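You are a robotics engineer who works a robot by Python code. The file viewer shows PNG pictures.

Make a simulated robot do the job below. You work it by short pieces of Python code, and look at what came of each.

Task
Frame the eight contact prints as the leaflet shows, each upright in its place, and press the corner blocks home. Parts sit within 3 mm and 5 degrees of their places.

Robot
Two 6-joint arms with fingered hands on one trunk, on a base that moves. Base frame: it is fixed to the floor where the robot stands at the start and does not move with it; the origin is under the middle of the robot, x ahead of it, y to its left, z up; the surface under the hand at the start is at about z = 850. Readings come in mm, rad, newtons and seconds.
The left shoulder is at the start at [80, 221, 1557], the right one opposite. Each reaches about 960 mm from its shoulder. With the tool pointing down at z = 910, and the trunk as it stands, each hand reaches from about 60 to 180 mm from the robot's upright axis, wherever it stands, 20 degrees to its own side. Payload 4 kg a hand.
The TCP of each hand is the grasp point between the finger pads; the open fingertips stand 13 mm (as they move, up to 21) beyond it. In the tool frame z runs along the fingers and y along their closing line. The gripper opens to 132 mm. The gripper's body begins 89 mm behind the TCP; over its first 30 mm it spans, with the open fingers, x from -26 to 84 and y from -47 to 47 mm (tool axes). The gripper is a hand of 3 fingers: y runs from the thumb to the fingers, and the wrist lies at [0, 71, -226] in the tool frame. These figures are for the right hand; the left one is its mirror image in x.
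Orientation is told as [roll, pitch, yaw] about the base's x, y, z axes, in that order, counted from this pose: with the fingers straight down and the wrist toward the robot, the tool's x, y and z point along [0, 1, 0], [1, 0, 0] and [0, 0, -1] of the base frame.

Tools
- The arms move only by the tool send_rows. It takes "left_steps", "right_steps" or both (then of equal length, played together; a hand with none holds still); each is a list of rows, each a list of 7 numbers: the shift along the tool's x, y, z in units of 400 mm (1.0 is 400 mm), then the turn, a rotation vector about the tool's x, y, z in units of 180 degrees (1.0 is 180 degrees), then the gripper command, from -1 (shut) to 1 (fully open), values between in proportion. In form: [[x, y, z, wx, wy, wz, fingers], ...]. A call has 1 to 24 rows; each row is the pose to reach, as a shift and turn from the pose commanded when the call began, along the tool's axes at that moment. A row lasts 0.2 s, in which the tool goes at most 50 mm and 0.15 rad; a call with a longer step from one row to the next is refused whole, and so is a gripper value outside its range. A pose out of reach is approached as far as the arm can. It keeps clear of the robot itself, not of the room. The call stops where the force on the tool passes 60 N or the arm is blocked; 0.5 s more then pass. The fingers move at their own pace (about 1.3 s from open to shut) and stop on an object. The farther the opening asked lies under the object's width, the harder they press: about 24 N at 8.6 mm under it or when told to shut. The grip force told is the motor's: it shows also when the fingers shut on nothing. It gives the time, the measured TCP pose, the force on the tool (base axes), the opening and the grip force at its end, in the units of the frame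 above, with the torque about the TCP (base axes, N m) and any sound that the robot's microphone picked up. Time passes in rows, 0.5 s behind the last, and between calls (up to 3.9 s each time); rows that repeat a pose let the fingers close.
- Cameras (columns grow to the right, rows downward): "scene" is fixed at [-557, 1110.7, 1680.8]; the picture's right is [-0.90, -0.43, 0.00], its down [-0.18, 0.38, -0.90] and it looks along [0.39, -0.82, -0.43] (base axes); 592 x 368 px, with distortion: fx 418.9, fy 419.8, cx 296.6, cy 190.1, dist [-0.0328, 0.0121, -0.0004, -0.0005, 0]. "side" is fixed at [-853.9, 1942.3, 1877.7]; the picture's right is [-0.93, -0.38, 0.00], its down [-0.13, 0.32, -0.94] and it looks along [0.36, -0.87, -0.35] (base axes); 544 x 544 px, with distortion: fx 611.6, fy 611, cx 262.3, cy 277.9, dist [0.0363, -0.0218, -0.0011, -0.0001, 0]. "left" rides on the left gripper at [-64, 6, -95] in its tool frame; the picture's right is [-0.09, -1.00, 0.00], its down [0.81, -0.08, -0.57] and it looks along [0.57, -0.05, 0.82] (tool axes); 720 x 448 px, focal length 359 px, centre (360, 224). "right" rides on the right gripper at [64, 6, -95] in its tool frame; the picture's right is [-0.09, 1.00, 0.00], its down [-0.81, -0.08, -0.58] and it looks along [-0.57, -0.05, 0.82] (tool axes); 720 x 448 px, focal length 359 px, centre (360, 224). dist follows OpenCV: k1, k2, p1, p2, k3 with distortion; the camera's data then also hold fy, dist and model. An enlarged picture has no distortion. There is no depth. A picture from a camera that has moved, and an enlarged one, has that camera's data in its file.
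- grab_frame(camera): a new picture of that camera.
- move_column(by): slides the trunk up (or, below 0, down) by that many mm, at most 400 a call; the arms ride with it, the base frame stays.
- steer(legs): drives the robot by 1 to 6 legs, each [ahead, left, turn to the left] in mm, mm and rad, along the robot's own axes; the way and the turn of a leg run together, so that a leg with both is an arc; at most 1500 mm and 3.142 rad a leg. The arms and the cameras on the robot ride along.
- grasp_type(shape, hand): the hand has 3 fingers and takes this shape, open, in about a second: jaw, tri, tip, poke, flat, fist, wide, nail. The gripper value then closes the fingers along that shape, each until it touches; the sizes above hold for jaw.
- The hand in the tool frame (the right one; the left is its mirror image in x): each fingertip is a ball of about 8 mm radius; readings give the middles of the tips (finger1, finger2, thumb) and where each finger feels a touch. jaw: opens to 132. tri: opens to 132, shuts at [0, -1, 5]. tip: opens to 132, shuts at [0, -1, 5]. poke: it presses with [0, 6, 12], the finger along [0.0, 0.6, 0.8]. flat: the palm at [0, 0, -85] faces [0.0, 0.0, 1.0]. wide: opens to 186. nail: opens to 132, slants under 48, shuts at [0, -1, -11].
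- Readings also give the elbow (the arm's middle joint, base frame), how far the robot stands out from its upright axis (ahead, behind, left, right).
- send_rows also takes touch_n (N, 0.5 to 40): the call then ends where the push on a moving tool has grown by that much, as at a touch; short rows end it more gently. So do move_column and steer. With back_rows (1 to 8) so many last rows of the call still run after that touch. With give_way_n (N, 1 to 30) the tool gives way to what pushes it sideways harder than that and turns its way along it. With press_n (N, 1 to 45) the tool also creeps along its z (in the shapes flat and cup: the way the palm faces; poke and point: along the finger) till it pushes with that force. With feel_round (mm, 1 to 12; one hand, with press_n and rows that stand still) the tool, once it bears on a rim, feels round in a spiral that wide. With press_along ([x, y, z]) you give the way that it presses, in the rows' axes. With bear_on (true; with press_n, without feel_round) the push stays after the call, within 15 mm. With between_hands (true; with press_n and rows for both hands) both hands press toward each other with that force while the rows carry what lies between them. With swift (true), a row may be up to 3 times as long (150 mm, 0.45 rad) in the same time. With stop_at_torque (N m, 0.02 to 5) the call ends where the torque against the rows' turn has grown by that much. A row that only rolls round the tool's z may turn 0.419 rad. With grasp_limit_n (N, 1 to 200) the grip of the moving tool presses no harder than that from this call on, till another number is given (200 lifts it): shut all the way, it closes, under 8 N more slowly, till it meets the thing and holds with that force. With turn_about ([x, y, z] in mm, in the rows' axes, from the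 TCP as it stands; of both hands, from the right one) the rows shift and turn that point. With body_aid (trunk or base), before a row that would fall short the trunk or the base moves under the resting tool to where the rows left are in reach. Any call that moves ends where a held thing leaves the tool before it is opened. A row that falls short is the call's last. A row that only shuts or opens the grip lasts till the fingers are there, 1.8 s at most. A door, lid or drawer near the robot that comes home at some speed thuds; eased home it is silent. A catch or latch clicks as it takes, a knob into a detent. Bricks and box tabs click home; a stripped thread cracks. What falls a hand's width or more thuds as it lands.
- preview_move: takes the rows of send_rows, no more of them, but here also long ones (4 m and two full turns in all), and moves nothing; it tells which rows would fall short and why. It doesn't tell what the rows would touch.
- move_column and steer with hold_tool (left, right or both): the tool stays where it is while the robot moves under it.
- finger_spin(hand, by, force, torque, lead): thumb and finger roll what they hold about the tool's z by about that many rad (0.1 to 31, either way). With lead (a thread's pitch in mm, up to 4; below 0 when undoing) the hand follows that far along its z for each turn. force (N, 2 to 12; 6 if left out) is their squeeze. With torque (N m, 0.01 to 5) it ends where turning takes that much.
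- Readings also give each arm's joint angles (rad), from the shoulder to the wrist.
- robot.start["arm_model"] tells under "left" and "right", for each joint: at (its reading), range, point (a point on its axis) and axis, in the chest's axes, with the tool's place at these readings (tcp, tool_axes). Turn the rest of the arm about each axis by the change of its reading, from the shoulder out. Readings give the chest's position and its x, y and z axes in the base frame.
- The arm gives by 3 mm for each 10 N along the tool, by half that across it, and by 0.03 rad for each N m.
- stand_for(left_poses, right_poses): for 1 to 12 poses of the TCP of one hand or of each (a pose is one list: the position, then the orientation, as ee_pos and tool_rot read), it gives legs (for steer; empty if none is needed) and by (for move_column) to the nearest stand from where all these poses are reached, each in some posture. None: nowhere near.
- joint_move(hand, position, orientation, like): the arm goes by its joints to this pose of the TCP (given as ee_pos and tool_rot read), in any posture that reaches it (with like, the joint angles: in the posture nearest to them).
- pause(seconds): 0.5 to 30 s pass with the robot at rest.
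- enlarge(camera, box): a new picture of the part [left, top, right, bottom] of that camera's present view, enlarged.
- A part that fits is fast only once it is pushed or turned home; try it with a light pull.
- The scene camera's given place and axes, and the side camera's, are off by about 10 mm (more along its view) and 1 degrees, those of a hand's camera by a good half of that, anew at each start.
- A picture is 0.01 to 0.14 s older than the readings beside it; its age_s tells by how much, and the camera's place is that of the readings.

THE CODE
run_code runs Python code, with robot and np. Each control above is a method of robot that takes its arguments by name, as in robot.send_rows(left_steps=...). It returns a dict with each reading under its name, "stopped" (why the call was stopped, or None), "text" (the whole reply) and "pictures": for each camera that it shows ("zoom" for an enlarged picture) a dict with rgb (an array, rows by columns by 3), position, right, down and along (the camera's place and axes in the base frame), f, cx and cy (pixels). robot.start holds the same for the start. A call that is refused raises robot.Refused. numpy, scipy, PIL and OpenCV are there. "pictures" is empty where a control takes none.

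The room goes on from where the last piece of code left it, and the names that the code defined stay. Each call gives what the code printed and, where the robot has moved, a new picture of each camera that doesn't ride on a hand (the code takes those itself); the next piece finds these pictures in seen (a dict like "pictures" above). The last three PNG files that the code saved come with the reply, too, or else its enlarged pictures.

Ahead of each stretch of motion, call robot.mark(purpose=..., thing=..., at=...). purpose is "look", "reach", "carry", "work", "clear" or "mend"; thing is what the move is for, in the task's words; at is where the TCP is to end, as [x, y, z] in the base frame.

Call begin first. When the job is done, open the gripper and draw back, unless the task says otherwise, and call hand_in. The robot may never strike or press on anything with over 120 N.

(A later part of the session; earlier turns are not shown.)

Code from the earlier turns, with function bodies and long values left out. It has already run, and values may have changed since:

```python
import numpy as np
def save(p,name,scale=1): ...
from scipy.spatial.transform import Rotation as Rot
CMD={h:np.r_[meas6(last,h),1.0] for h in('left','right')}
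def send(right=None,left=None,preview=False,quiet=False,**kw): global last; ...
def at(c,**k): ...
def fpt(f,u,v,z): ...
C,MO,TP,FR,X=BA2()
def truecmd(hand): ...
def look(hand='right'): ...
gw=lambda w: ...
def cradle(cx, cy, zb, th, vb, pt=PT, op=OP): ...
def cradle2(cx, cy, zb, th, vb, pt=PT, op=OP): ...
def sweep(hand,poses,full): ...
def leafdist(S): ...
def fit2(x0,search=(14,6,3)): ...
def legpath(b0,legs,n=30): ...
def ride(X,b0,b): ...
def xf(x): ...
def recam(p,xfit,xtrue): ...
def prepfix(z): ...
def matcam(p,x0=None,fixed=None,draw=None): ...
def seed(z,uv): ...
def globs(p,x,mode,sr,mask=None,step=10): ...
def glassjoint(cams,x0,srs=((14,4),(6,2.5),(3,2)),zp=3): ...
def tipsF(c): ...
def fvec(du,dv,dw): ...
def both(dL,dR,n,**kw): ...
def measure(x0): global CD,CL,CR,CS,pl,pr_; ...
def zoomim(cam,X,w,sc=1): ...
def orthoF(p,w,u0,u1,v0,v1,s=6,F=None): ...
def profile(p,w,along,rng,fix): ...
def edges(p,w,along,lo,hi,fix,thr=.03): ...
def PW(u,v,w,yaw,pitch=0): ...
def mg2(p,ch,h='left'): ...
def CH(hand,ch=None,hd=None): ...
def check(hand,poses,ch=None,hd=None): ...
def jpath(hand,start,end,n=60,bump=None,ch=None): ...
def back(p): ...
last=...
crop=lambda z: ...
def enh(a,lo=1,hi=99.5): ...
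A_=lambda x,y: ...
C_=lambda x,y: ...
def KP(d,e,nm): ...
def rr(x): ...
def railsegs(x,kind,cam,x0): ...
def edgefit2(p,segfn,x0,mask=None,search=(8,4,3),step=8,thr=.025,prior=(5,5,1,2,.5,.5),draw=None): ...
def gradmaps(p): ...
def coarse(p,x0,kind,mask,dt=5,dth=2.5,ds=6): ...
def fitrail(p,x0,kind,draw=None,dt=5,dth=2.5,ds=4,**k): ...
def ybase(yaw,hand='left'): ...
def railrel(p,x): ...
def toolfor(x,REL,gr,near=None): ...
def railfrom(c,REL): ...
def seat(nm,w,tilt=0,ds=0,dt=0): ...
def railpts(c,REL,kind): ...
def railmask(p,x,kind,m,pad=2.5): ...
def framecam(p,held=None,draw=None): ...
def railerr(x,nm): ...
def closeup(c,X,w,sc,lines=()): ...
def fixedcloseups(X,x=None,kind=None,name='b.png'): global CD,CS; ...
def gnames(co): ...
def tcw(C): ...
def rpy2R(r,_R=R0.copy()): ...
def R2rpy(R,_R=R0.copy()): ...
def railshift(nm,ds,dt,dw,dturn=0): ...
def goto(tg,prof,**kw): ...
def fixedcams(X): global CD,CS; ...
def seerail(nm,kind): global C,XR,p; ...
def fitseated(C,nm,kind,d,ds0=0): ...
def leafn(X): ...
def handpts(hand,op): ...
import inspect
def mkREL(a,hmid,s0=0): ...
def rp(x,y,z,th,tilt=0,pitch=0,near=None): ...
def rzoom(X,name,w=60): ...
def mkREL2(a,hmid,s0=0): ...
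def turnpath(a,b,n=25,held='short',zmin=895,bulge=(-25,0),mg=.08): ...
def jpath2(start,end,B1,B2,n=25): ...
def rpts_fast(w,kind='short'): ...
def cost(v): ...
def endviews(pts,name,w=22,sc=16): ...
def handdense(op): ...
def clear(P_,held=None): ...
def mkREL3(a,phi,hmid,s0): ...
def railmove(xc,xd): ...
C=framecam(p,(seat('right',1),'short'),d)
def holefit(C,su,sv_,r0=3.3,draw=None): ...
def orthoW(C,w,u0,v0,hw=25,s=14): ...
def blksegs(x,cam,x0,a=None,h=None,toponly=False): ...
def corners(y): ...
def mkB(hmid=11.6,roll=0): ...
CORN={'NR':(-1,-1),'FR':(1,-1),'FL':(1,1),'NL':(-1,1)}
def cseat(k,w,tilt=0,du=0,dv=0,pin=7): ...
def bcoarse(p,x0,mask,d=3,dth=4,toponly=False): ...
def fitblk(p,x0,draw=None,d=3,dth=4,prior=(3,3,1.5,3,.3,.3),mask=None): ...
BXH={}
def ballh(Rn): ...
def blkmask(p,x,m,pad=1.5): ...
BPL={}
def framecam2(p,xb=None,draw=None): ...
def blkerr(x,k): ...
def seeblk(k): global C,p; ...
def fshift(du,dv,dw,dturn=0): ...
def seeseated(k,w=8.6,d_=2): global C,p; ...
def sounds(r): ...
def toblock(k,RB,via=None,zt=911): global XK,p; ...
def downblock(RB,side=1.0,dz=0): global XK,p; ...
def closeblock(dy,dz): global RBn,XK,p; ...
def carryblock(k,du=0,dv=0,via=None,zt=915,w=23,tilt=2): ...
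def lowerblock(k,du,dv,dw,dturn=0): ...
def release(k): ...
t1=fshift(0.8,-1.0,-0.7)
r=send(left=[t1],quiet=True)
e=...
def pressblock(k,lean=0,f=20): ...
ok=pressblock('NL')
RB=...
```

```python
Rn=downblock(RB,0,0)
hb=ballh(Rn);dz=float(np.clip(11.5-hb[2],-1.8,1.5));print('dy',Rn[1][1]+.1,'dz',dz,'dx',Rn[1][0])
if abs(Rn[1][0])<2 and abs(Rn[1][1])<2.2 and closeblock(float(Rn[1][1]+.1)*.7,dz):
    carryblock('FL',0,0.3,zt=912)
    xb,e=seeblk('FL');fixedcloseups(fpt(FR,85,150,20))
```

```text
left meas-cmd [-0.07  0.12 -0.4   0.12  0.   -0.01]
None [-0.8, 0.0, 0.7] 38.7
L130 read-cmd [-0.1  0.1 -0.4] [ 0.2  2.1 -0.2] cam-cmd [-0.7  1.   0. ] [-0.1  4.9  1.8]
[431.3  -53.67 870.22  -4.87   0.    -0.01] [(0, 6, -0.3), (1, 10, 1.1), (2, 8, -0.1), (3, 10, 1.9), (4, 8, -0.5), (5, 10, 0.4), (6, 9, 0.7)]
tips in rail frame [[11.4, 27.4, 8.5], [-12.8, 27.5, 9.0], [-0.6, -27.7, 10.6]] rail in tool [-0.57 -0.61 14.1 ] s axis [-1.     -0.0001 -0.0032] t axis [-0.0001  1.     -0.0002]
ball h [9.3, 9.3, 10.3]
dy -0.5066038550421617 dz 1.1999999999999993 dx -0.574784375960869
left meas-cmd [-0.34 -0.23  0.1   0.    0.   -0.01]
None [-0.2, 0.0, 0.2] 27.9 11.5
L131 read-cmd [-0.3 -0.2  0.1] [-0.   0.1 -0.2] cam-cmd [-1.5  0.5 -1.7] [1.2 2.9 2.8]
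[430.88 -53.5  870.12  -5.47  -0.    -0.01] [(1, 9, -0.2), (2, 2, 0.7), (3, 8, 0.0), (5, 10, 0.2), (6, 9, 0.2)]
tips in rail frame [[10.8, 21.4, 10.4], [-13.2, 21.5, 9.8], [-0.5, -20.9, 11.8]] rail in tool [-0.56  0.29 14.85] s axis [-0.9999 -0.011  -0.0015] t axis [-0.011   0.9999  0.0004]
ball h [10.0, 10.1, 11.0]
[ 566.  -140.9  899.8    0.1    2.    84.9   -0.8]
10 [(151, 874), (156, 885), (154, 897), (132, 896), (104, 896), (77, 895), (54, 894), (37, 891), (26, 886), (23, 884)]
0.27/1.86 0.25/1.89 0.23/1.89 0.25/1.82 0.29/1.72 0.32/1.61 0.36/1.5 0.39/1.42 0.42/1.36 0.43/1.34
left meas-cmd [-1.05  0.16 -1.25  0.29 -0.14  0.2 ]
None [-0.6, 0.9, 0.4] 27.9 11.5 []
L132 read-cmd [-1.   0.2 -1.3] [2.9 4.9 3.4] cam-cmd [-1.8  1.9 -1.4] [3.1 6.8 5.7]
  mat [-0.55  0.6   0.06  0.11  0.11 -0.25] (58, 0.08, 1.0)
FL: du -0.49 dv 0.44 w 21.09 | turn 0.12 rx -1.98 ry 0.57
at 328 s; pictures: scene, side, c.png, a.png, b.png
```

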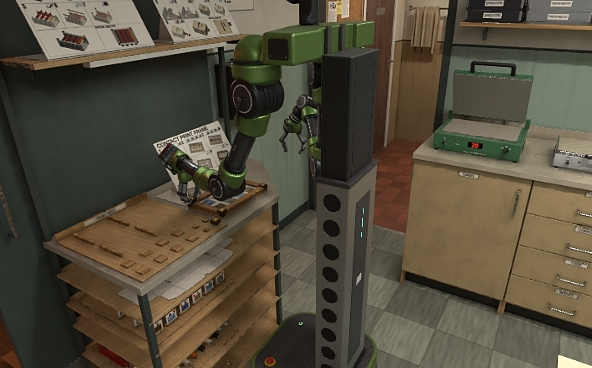

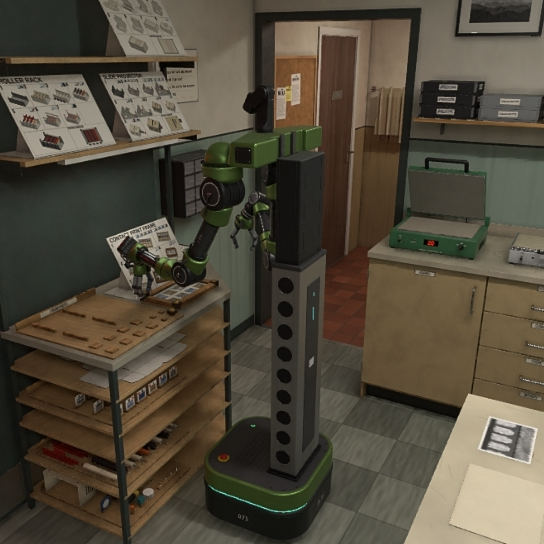

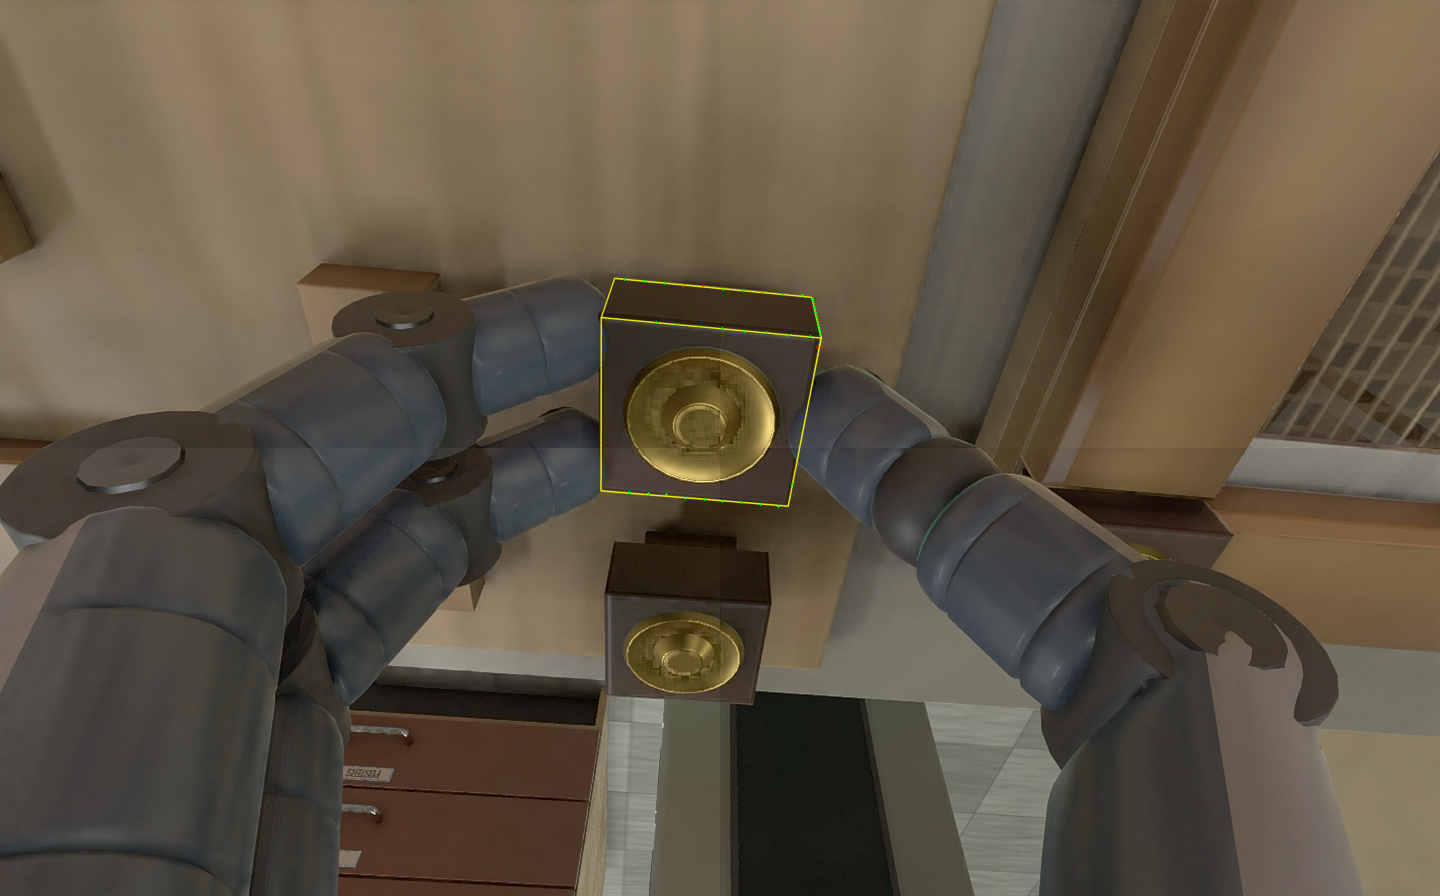

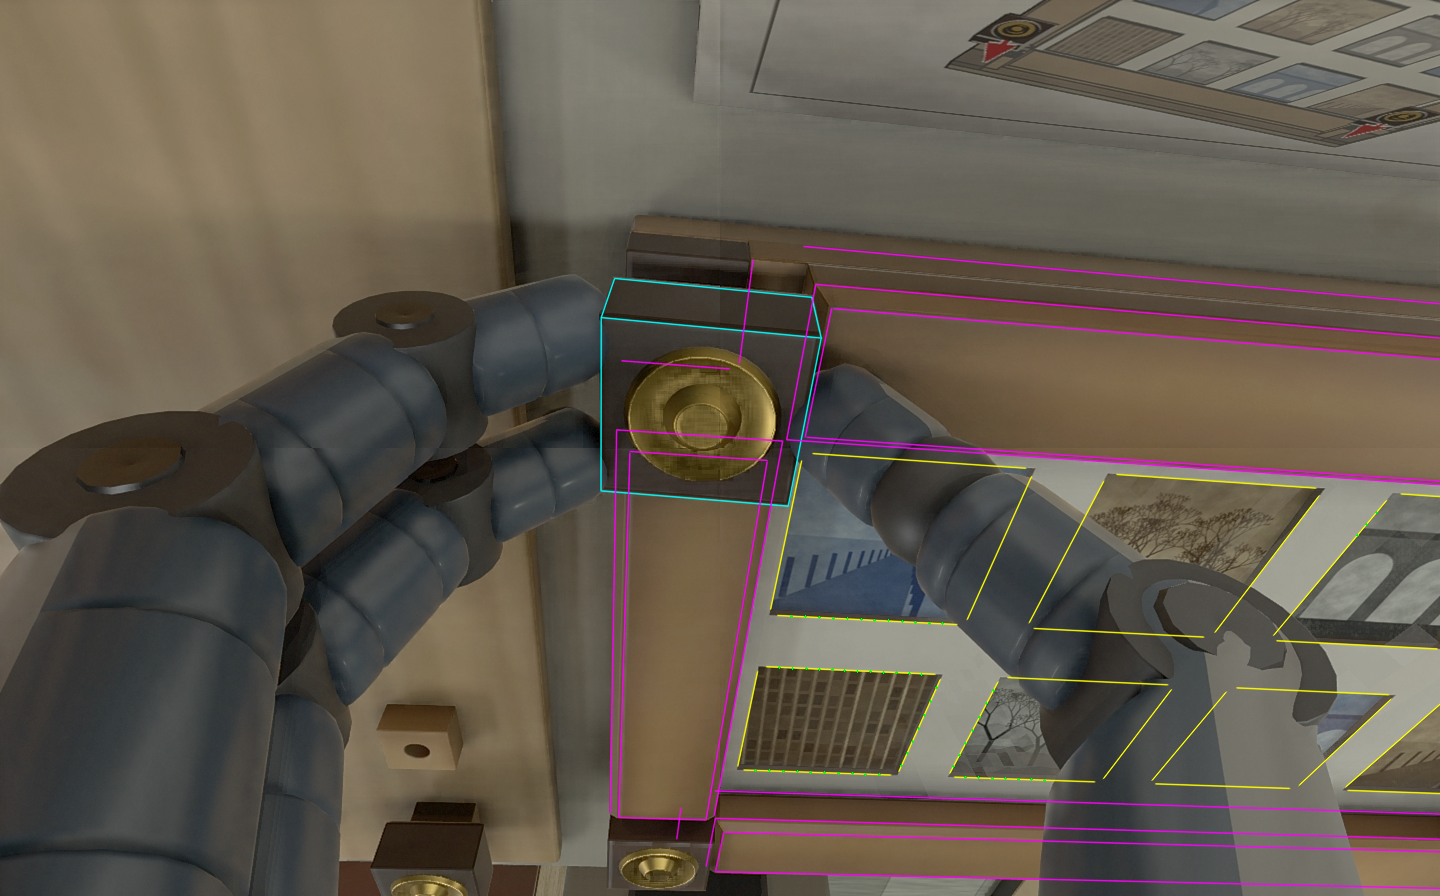

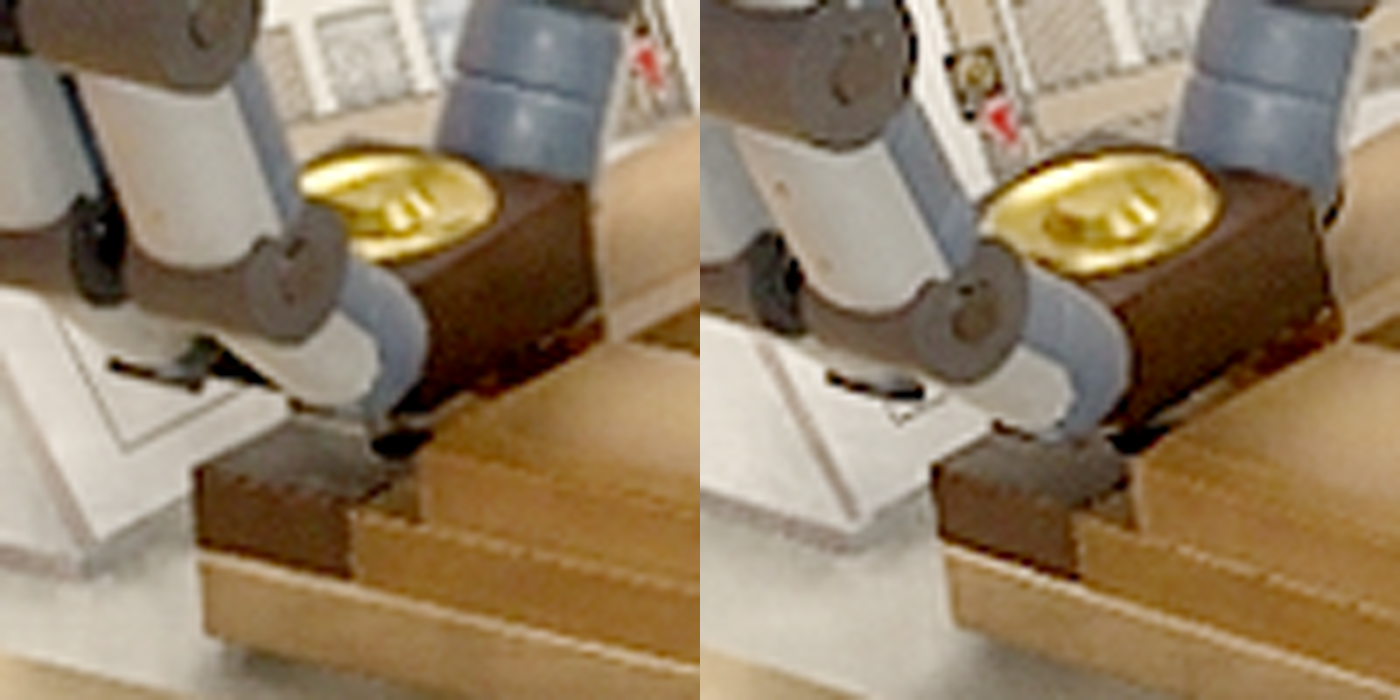

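```python
xb,e=lowerblock('FL',0.7,0.0,-2.8)
if -0.35<e[0]<1.2 and -0.35<e[1]<1.2:
    xb,e=release('FL')
fixedcloseups(fpt(FR,85,150,20))
```

```text
left meas-cmd [-0.74  0.23 -0.15  0.24 -0.14  0.2 ]
None [-0.1, 1.0, -0.4] 27.9
L133 read-cmd [-0.7  0.2 -0.2] [2.8 3.9 3.4] cam-cmd [-1.1 -0.1 -1.5] [4.3 3.  4.7]
  mat [-0.39  0.62 -0.79  0.13  0.15 -0.26] (58, 0.1, 1.0)
FL: du 0.67 dv -0.40 w 19.49 | turn 0.08 rx -1.98 ry 0.45
at 329 s; pictures: scene, side, a.png, b.png
```

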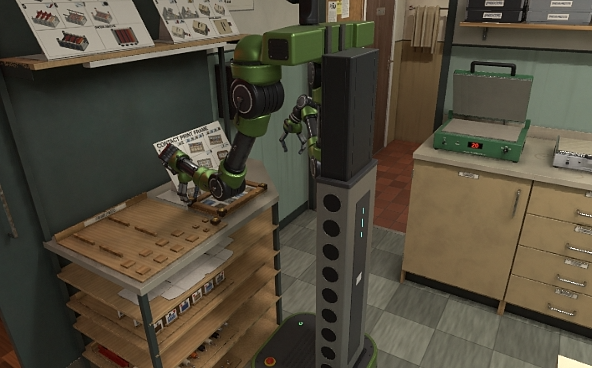

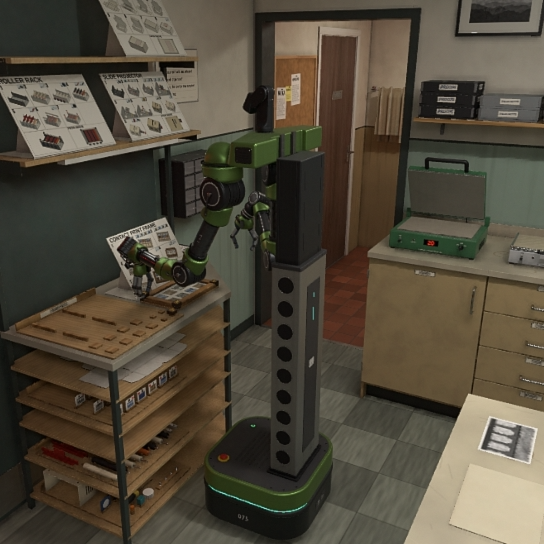

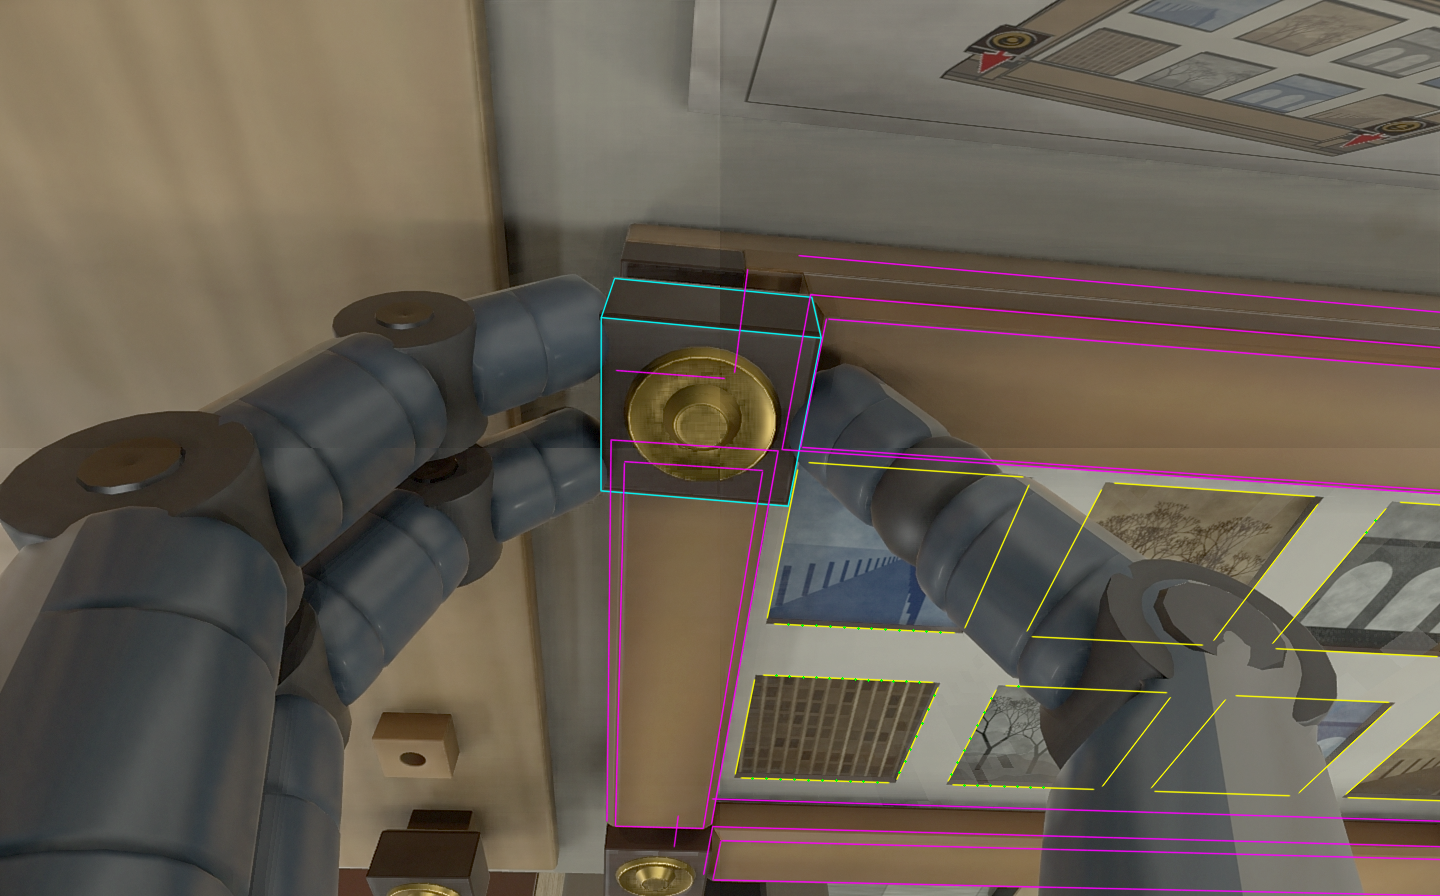

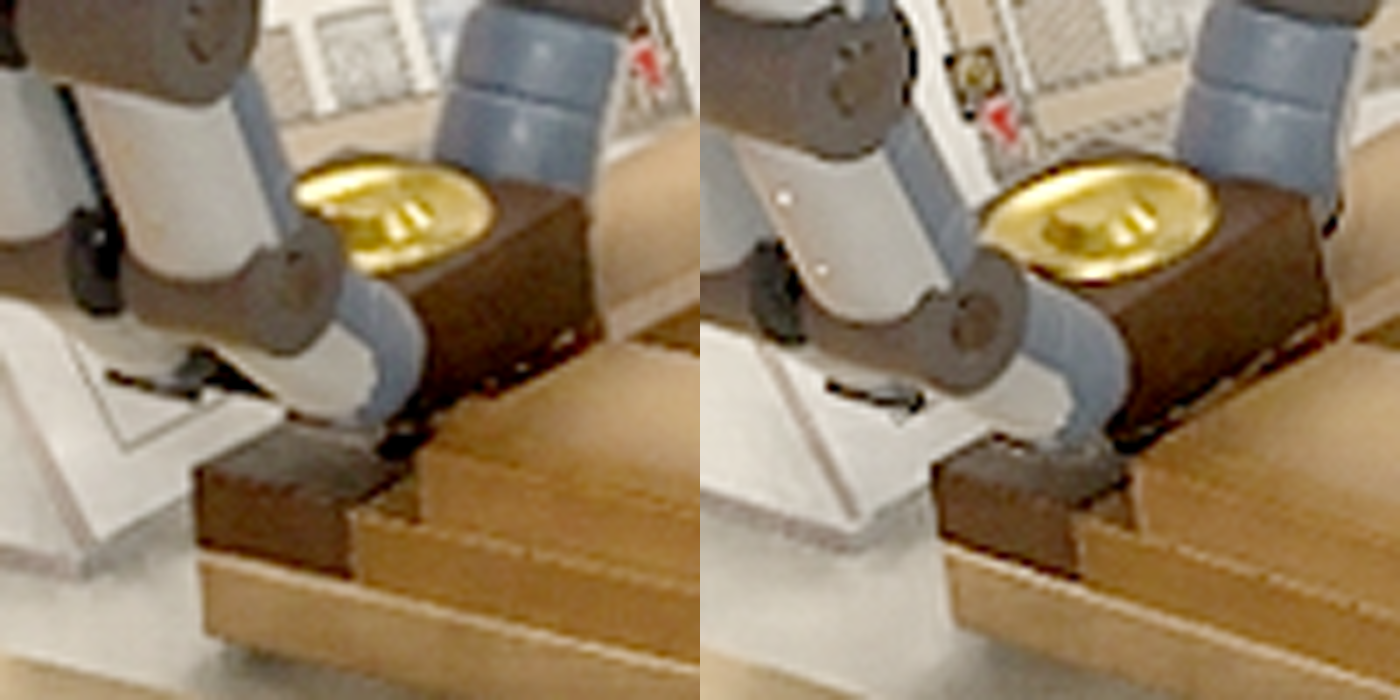

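```python
r=send(left=[fshift(-0.1,0.8,-1.0)],quiet=True);print(r['stopped'],r['left_contact_force'])
xb,e=seeblk('FL')
if -0.35<e[0]<1.3 and -0.1<e[1]<1.5:
    xb,e=release('FL')
fixedcloseups(fpt(FR,85,150,20))
```

```text
left meas-cmd [-0.82  0.32  0.25  0.24 -0.14  0.2 ]
None [0.8, 0.6, 0.4]
L134 read-cmd [-0.8  0.3  0.2] [2.8 3.9 3.4] cam-cmd [-0.8  1.5 -0.1] [3.  3.5 5.6]
  mat [-0.75  1.01 -0.17 -0.12  0.28 -0.22] (59, 0.13, 0.98)
FL: du 0.33 dv 1.21 w 18.41 | turn 0.35 rx -2.15 ry 0.42
left meas-cmd [-1.02  0.12 -0.05  0.24 -0.14  0.2 ]
None [-1.1, 0.3, 1.1] 36.9 []
L135 read-cmd [-1.   0.1 -0.1] [2.8 3.9 3.4] cam-cmd [-0.9  1.2 -0.3] [3.  3.5 5.5]
  mat [ 0.23  1.46  0.77  0.27  0.06 -0.25] (65, 0.11, 0.98)
   [(0, 7, -0.0), (1, 10, -0.1), (2, 8, 0.2), (3, 10, -0.0)]
FL: du -0.88 dv -0.31 w 8.68 | turn -0.12 rx -0.08 ry 0.04
at 331 s; pictures: scene, side, a.png, b.png
```

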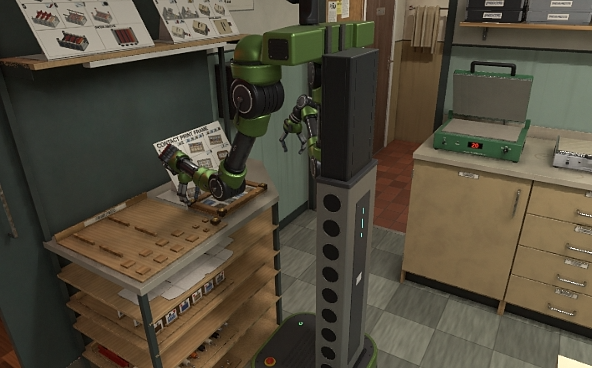

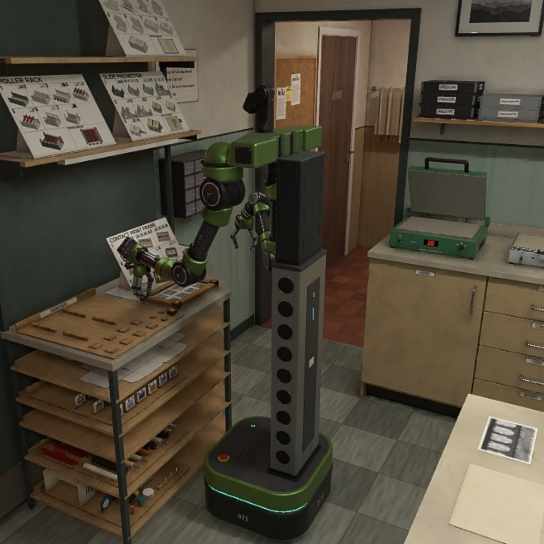

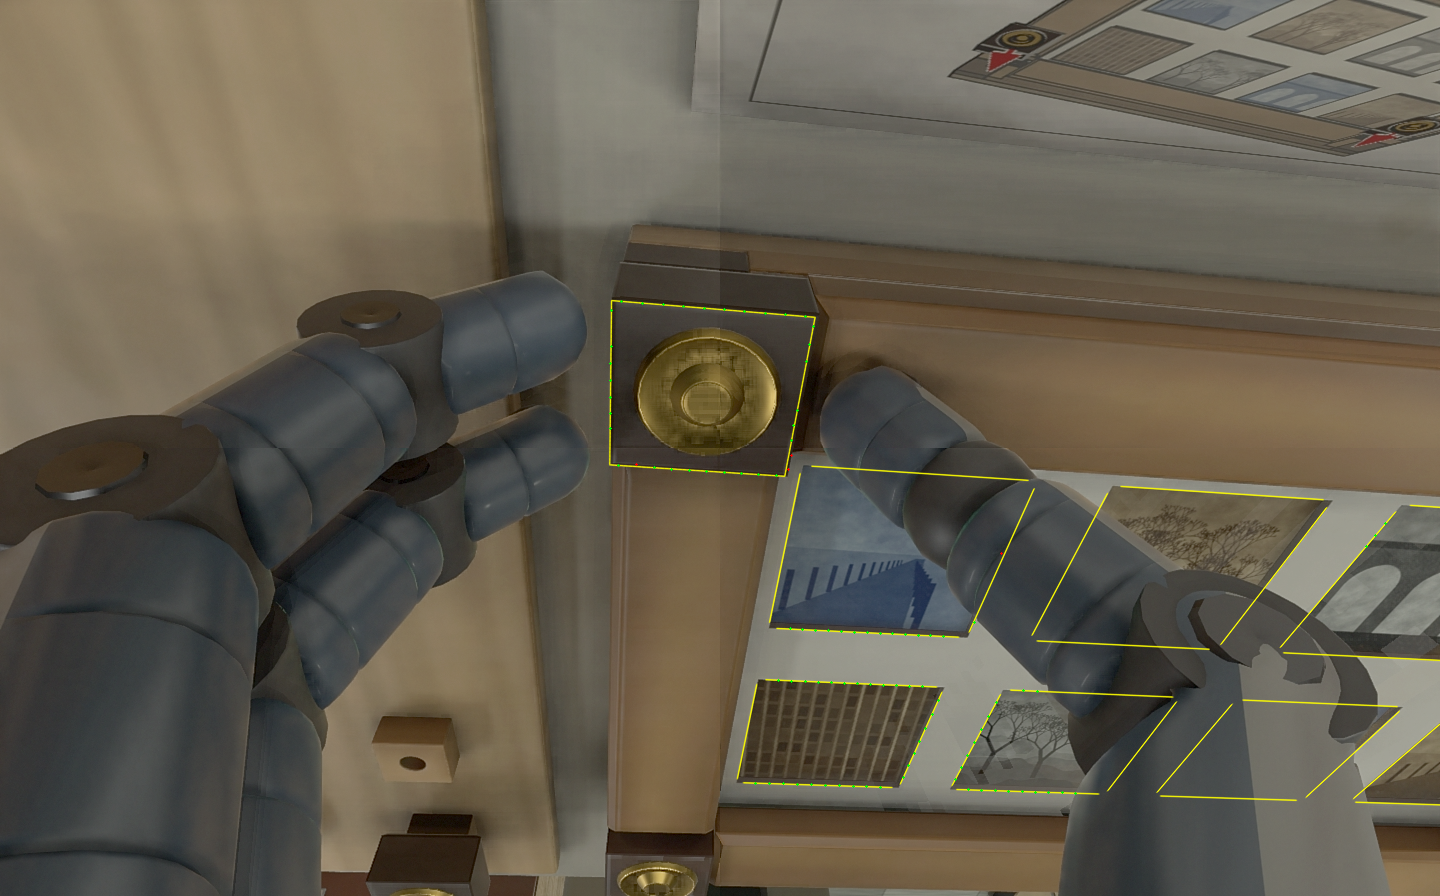

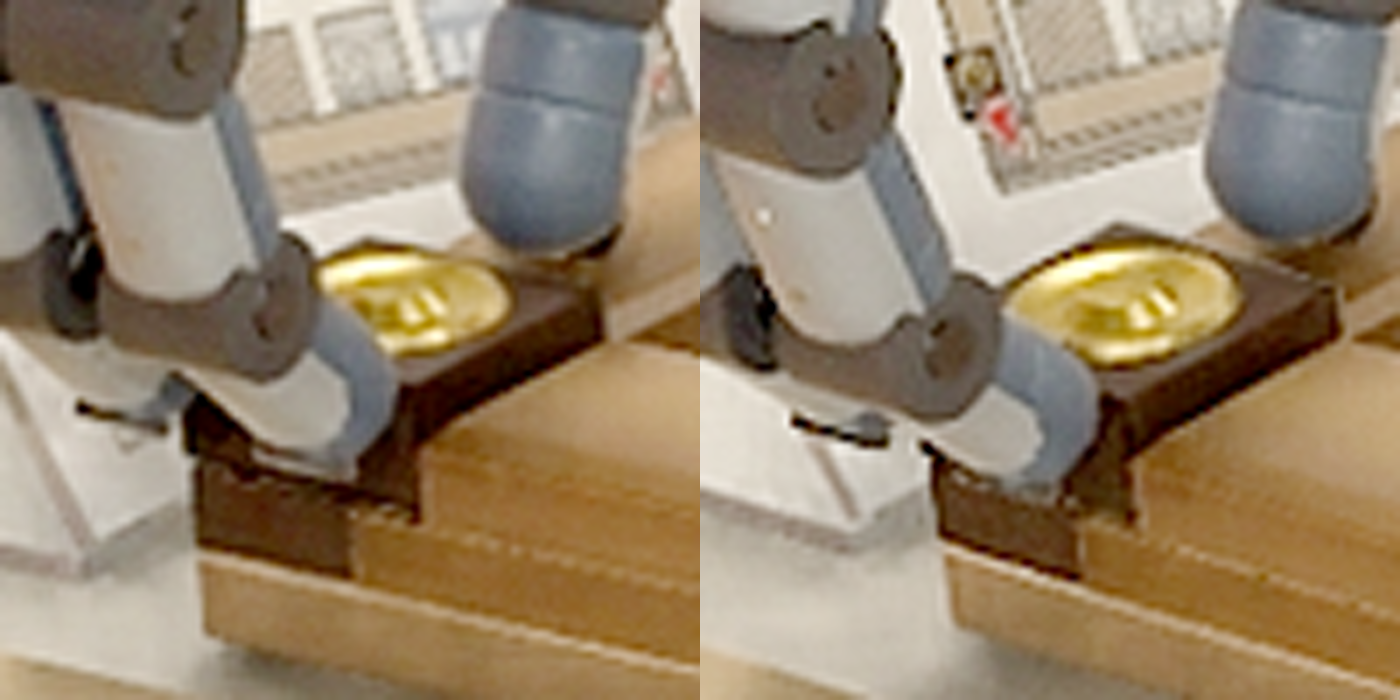

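```python
src=inspect.getsource(pressblock).replace('gw(3)','gw(5)');exec(src)
ok=pressblock('FL');print(ok)
if ok:BPL['FL']=cseat('FL',8.6,0,pin=0)
def mkB2(hmid,roll,phi):
    Rr,_=mkB(hmid,roll);Rr=Rot.from_euler('y',phi,degrees=True).as_matrix()@Rr
    return Rr,np.array([0,-0.1,4.3])-Rr@[0,0,hmid]
for phi,tilt in((0,2),(0,0),(3,1),(4,1)):
    RBt=mkB2(10.8,0.5,phi);q=toolfor(cseat('FR',17.5,tilt,pin=0),RBt,gw(15),85);pk=toolfor(BXH['NR'],RBt,gw(38),85)
    pr_=np.r_[fpt(FR,84.75,-145.8,29),-phi,0,FR['th']+90,gw(5)]
    print(phi,tilt,np.round(q[:6],1),clear([q,pr_]))
    for z in(1428,1400,1385):
        ch=[last['chest position'][0],last['chest position'][1],z];print('   ',z,check('left',[q,pr_,pk,at(pk,z=912)],ch))
```

```text
left meas-cmd [-0.15  0.64  0.69  0.   -0.23  0.09]
None [-0.6, -0.9, 0.8] 4.2 []
left meas-cmd [-0.35  0.24 -5.21 -0.11  0.    0.09]
None [-4.4, 1.4, 20.4] [-0.04, 0.04, -0.02] 6.3 [564.7, -139.8, 899.9] ['heard: snap']
truecmd [ 564.44 -139.25  892.72   -0.     -0.01   84.23] was [ 565.05 -140.04  905.11    0.      0.     84.25] rms 0.22
L136 read-cmd [ 0.3 -0.6  7.2] [-0.4 -2.   1.9] cam-cmd [-0.6  0.1  6.9] [-0.5 -2.7  3.5]
True
0 2 [ 537.3 -432.   894.5    0.    -2.5   84.2] [(19, 879), (17, 876)]
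    1428 -0.26/None -0.23/None 0.29/1.99 0.23/2.06
    1400 0.42/0.46 0.49/0.52 0.23/2.06 0.16/2.12
    1385 0.53/0.56 0.58/0.61 0.2/2.09 0.13/2.16
0 0 [ 537.3 -431.5  894.5    0.    -0.5   84.2] [(19, 880), (17, 876)]
    1428 -0.22/None -0.23/None 0.29/1.99 0.23/2.06
    1400 0.5/0.53 0.49/0.52 0.23/2.06 0.16/2.12
    1385 0.59/0.62 0.58/0.61 0.2/2.09 0.13/2.16
3 1 [ 537.1 -431.7  894.5   -3.    -1.5   84.2] [(25, 879), (23, 875)]
    1428 0.4/0.44 0.42/0.46 0.34/2.02 0.27/2.09
    1400 0.6/0.64 0.61/0.65 0.27/2.09 0.2/2.15
    1385 0.67/0.71 0.68/0.72 0.24/2.12 0.17/2.19
4 1 [ 537.  -431.7  894.5   -4.    -1.5   84.2] [(27, 879), (25, 875)]
    1428 0.46/0.5 0.48/0.51 0.35/2.03 0.29/2.1
    1400 0.64/0.67 0.65/0.68 0.29/2.1 0.22/2.16
    1385 0.7/0.74 0.71/0.75 0.25/2.13 0.18/2.2
at 336 s; pictures: scene, side, c.png
```

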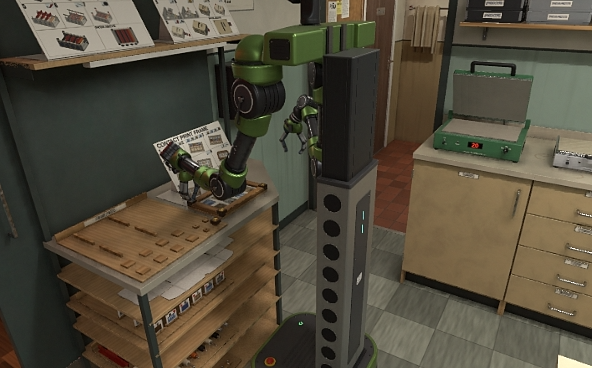

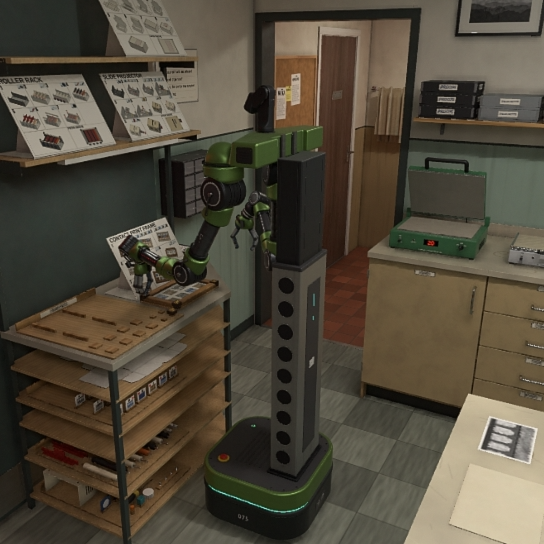

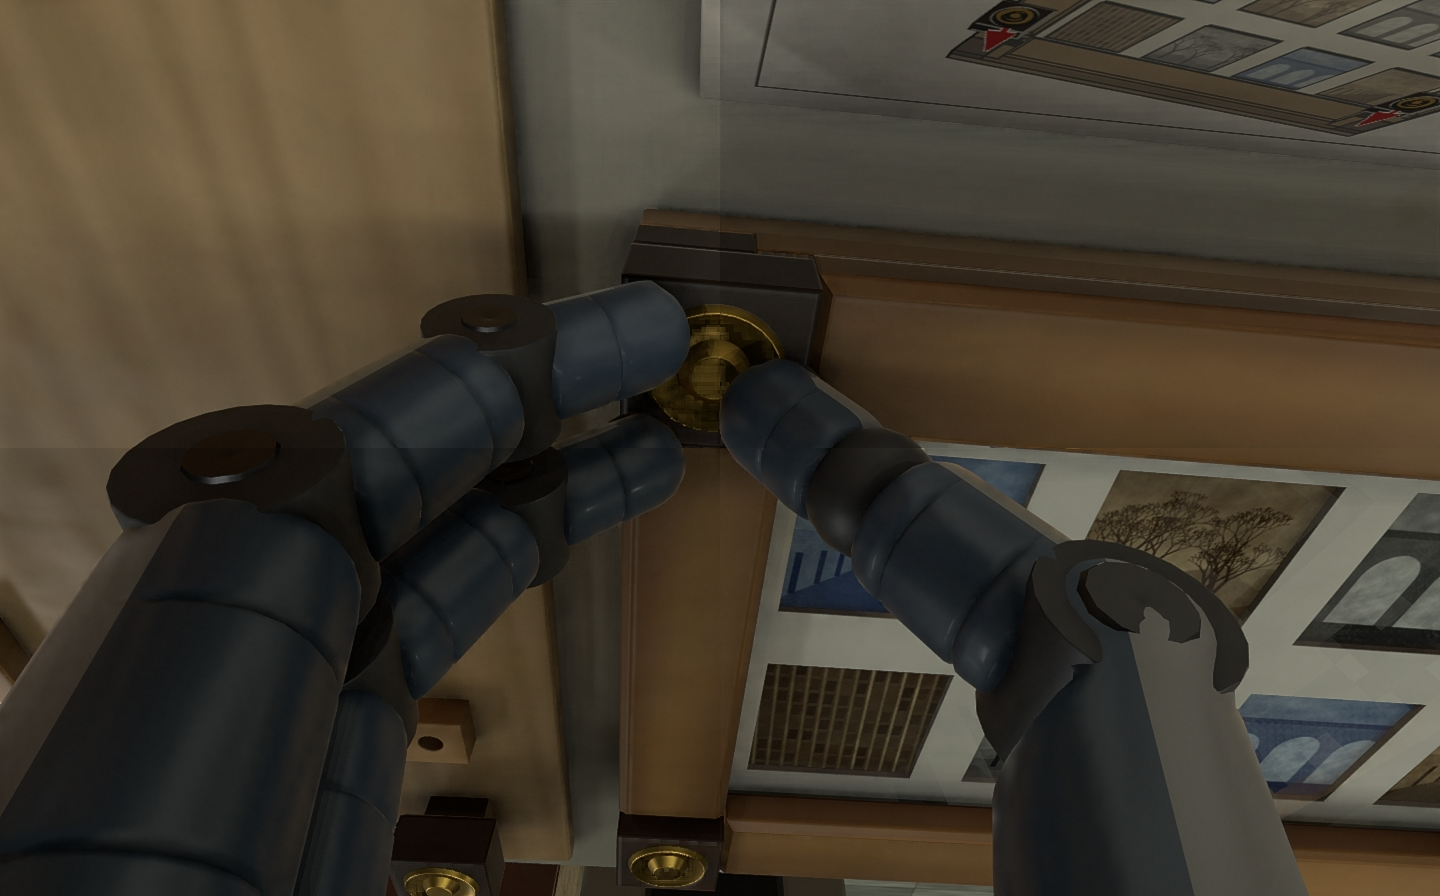

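```python
RB=mkB2(11.0,1.0,3.5)
BXH['NR']=np.array([376.2,-48.6,869.4,-4.9,0,0])
toblock('NR',RB)
fixedcloseups(fpt(FR,85,150,20))
```

```text
10 [(23, 883), (33, 896), (55, 896), (86, 896), (117, 896), (149, 896), (177, 895), (195, 891), (204, 887), (207, 886)]
0.42/1.33 0.39/1.38 0.36/1.5 0.33/1.64 0.31/1.77 0.3/1.89 0.29/1.99 0.3/2.03 0.3/2.06 0.3/2.07
left meas-cmd [ 2.06 -0.25 -2.6   0.   -0.15 -0.3 ]
None [0.1, 0.0, 0.4] 36.2 []
L137 read-cmd [ 2.1 -0.2 -2.6] [ 2.5 -0.1 -5.3] cam-cmd [ 0.4 -0.5 -2. ] [-0.2 -0.7 -1.7]
[376.83 -49.64 870.04  -5.04   0.    -0.  ] [(0, 10, -0.2), (1, 10, 0.5), (2, 10, -0.3), (3, 9, 0.1), (4, 9, -0.4), (5, 10, 0.8), (6, 9, 0.3)]
tips in rail frame [[13.0, 26.8, 25.2], [-10.5, 26.9, 23.1], [1.5, -28.4, 24.8]] rail in tool [ 2.84 -0.3  29.29] s axis [-0.9981  0.0006  0.0613] t axis [0.0018 0.9998 0.0185]
at 338 s; pictures: scene, side, a.png, b.png
```

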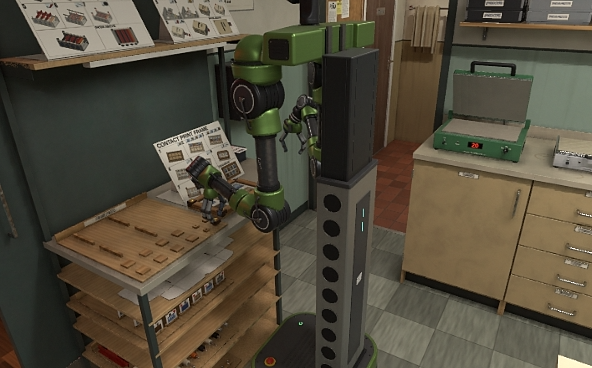

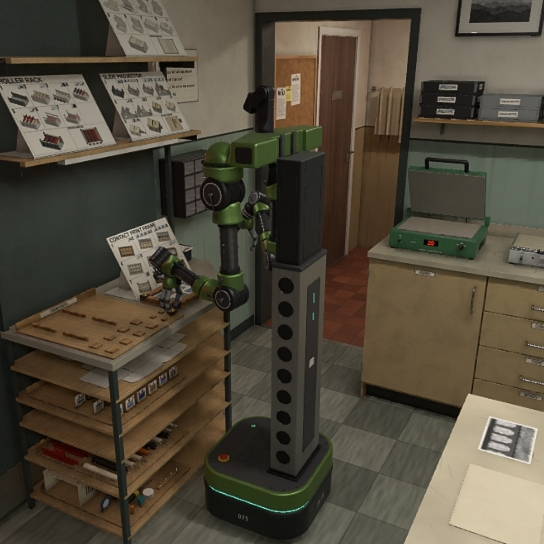

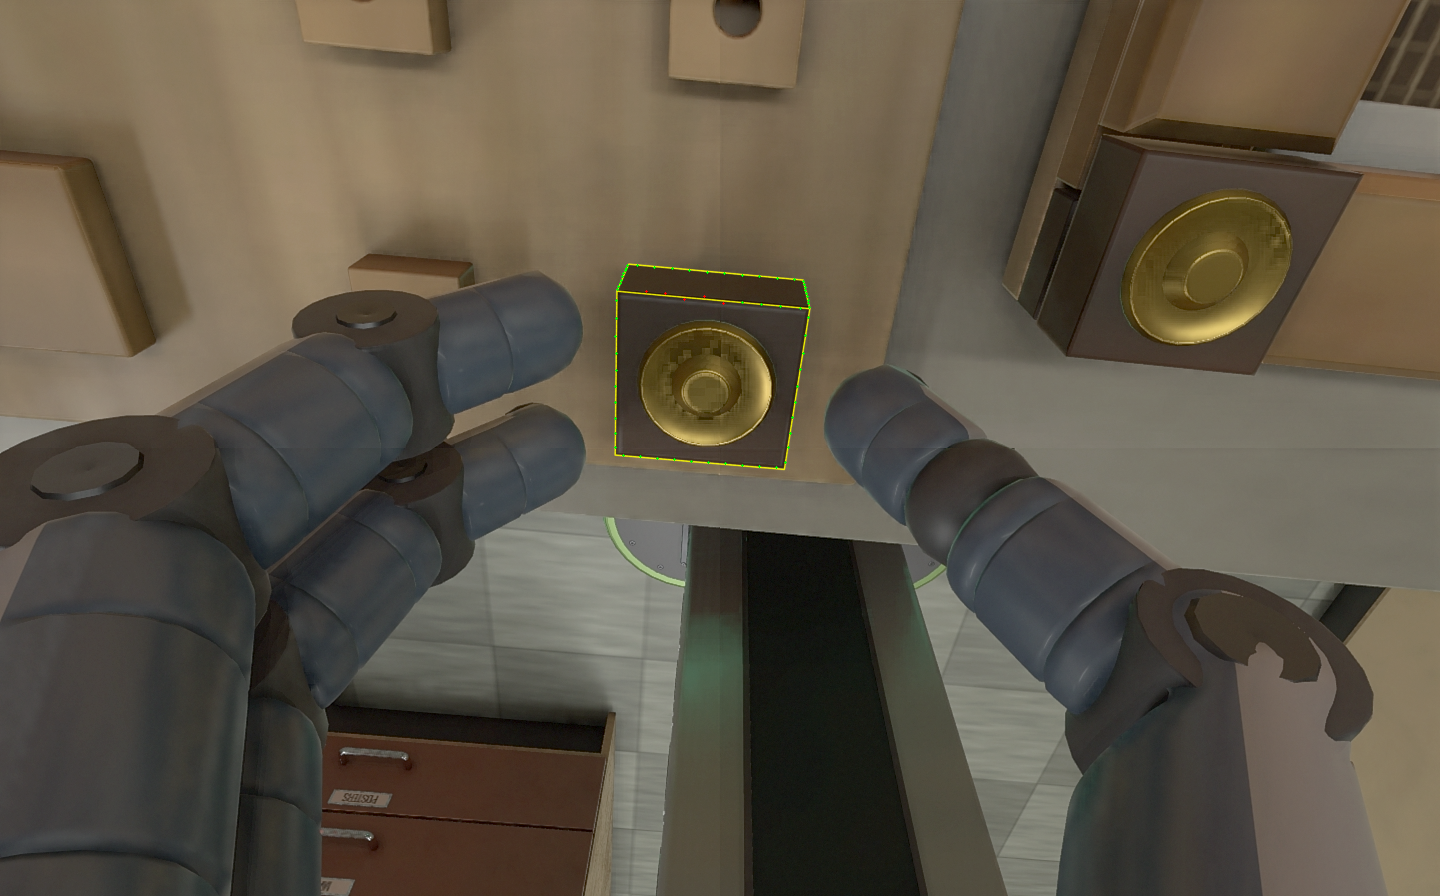

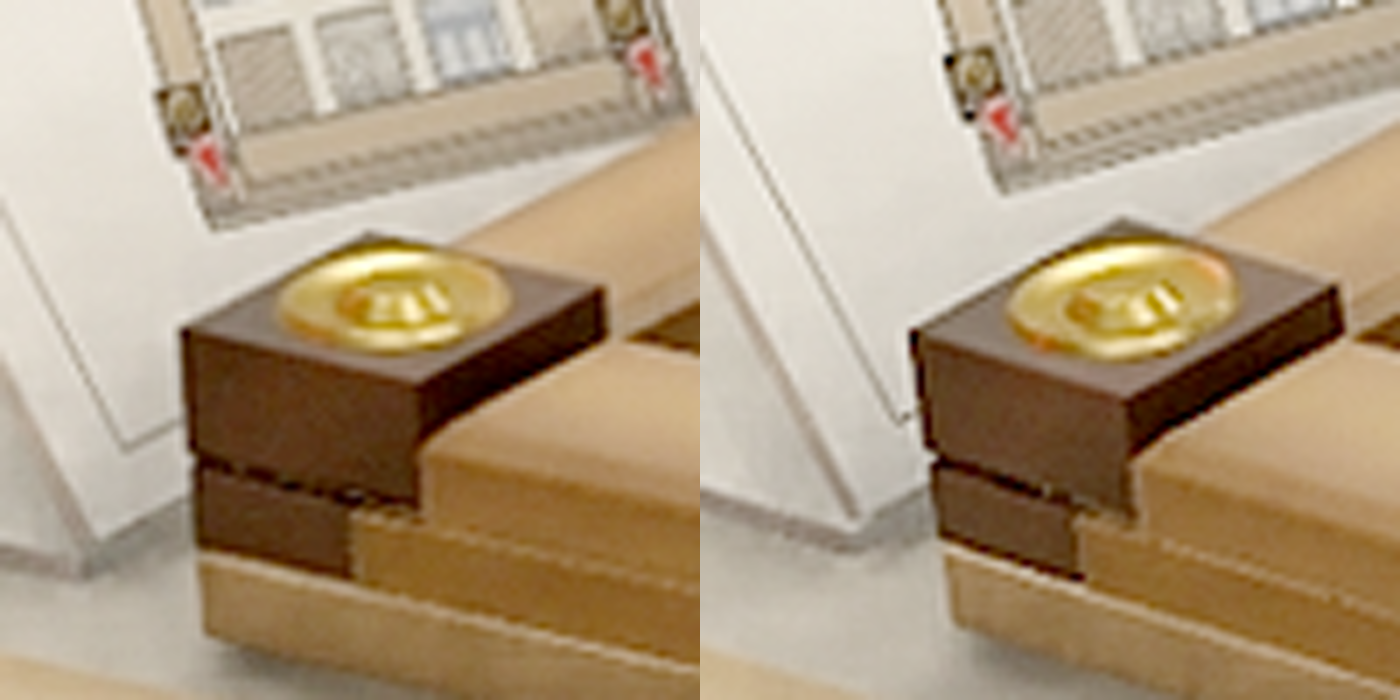

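```python
Rn=downblock(RB,0,0.3)
hb=ballh(Rn);dz=float(np.clip(11.8-max(hb),-1.8,1.5));xc_=Rn[1][0]+Rn[0][0,2]*11;print('dy',Rn[1][1]+.1,'dz',dz,'dx',xc_)
if abs(xc_)<2 and abs(Rn[1][1])<2.2 and closeblock(float(Rn[1][1]+.3)*.7,dz):
    carryblock('FR',0.2,-0.1,zt=920,w=24,tilt=1.5)
    xb,e=seeblk('FR');z=rzoom(fpt(FR,85,-146,20),'b.png',50)
```

```text
left meas-cmd [-1.32 -1.03 -1.24  0.06 -0.09 -0.04]
None [-0.2, 0.0, -0.5] 36.2
L138 read-cmd [-1.3 -1.  -1.2] [ 1.6  0.9 -0.8] cam-cmd [-2.1  1.  -1.6] [1.1 3.4 0.6]
[375.96 -49.66 869.87  -5.06   0.     0.  ] [(0, 5, -0.1), (1, 10, 0.2), (2, 10, -0.3), (3, 10, -1.7), (4, 9, -0.3), (5, 10, 1.5), (6, 9, 0.1)]
tips in rail frame [[10.4, 27.2, 10.3], [-13.1, 27.3, 8.2], [-1.0, -28.0, 9.9]] rail in tool [-0.63 -0.41 14.57] s axis [-0.9983 -0.0002  0.059 ] t axis [0.0009 0.9998 0.0185]
ball h [10.8, 9.4, 10.3]
dy -0.31313495434194916 dz 1.0 dx -1.282795675059106
left meas-cmd [ 0.59 -0.15 -1.03 -0.05 -0.09  0.01]
None [0.4, 0.0, 0.0] 27.2 11.0
L139 read-cmd [ 0.6 -0.2 -1. ] [ 1.5 -1.   0.2] cam-cmd [-0.1  1.8 -1.8] [2.1 1.7 1. ]
[377.04 -48.85 870.57  -5.87  -0.     0.  ] [(0, 1, -2.2), (1, 8, -0.0), (2, 3, 0.3), (3, 8, -1.2), (5, 10, 0.4), (6, 9, 0.4)]
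tips in rail frame [[11.3, 21.5, 11.3], [-13.6, 20.9, 9.6], [-0.4, -22.1, 9.8]] rail in tool [ 0.08 -0.37 14.83] s axis [-0.9981 -0.0149  0.0604] t axis [-0.0138  0.9997  0.0199]
ball h [11.2, 9.7, 10.6]
[ 536.7 -431.9  900.7   -3.5   -2.6   85.1   -0.8]
17 [(203, 875), (209, 887), (214, 904), (199, 904), (183, 904), (169, 904), (154, 904), (139, 904), (124, 904), (109, 904), (95, 904), (80, 903), (65, 903), (52, 903), (40, 897), (32, 888), (29, 886)]
0.33/2.04 0.3/2.07 0.27/2.11 0.3/2.06 0.35/2.0 0.39/1.93 0.43/1.84 0.47/1.75 0.52/1.65 0.56/1.54 0.62/1.41 0.68/1.26 0.75/1.09 0.83/0.9 0.68/0.72 0.52/0.56 0.45/0.49
left meas-cmd [-1.55 -1.6  -2.31  0.    0.01 -0.14]
None [0.2, -0.5, 0.3] 27.3 10.9 []
L140 read-cmd [-1.6 -1.6 -2.3] [-0.2  0.1 -2.4] cam-cmd [-1.5  0.8 -2.7] [-1.2  1.2  0. ]
  mat [-0.62  0.13  0.18  0.1   0.17 -0.19] (48, 0.06, 1.0)
FR: du -0.70 dv -0.78 w 21.70 | turn -0.16 rx 1.29 ry 0.22
at 345 s; pictures: scene, side, c.png, a.png, b.png
```

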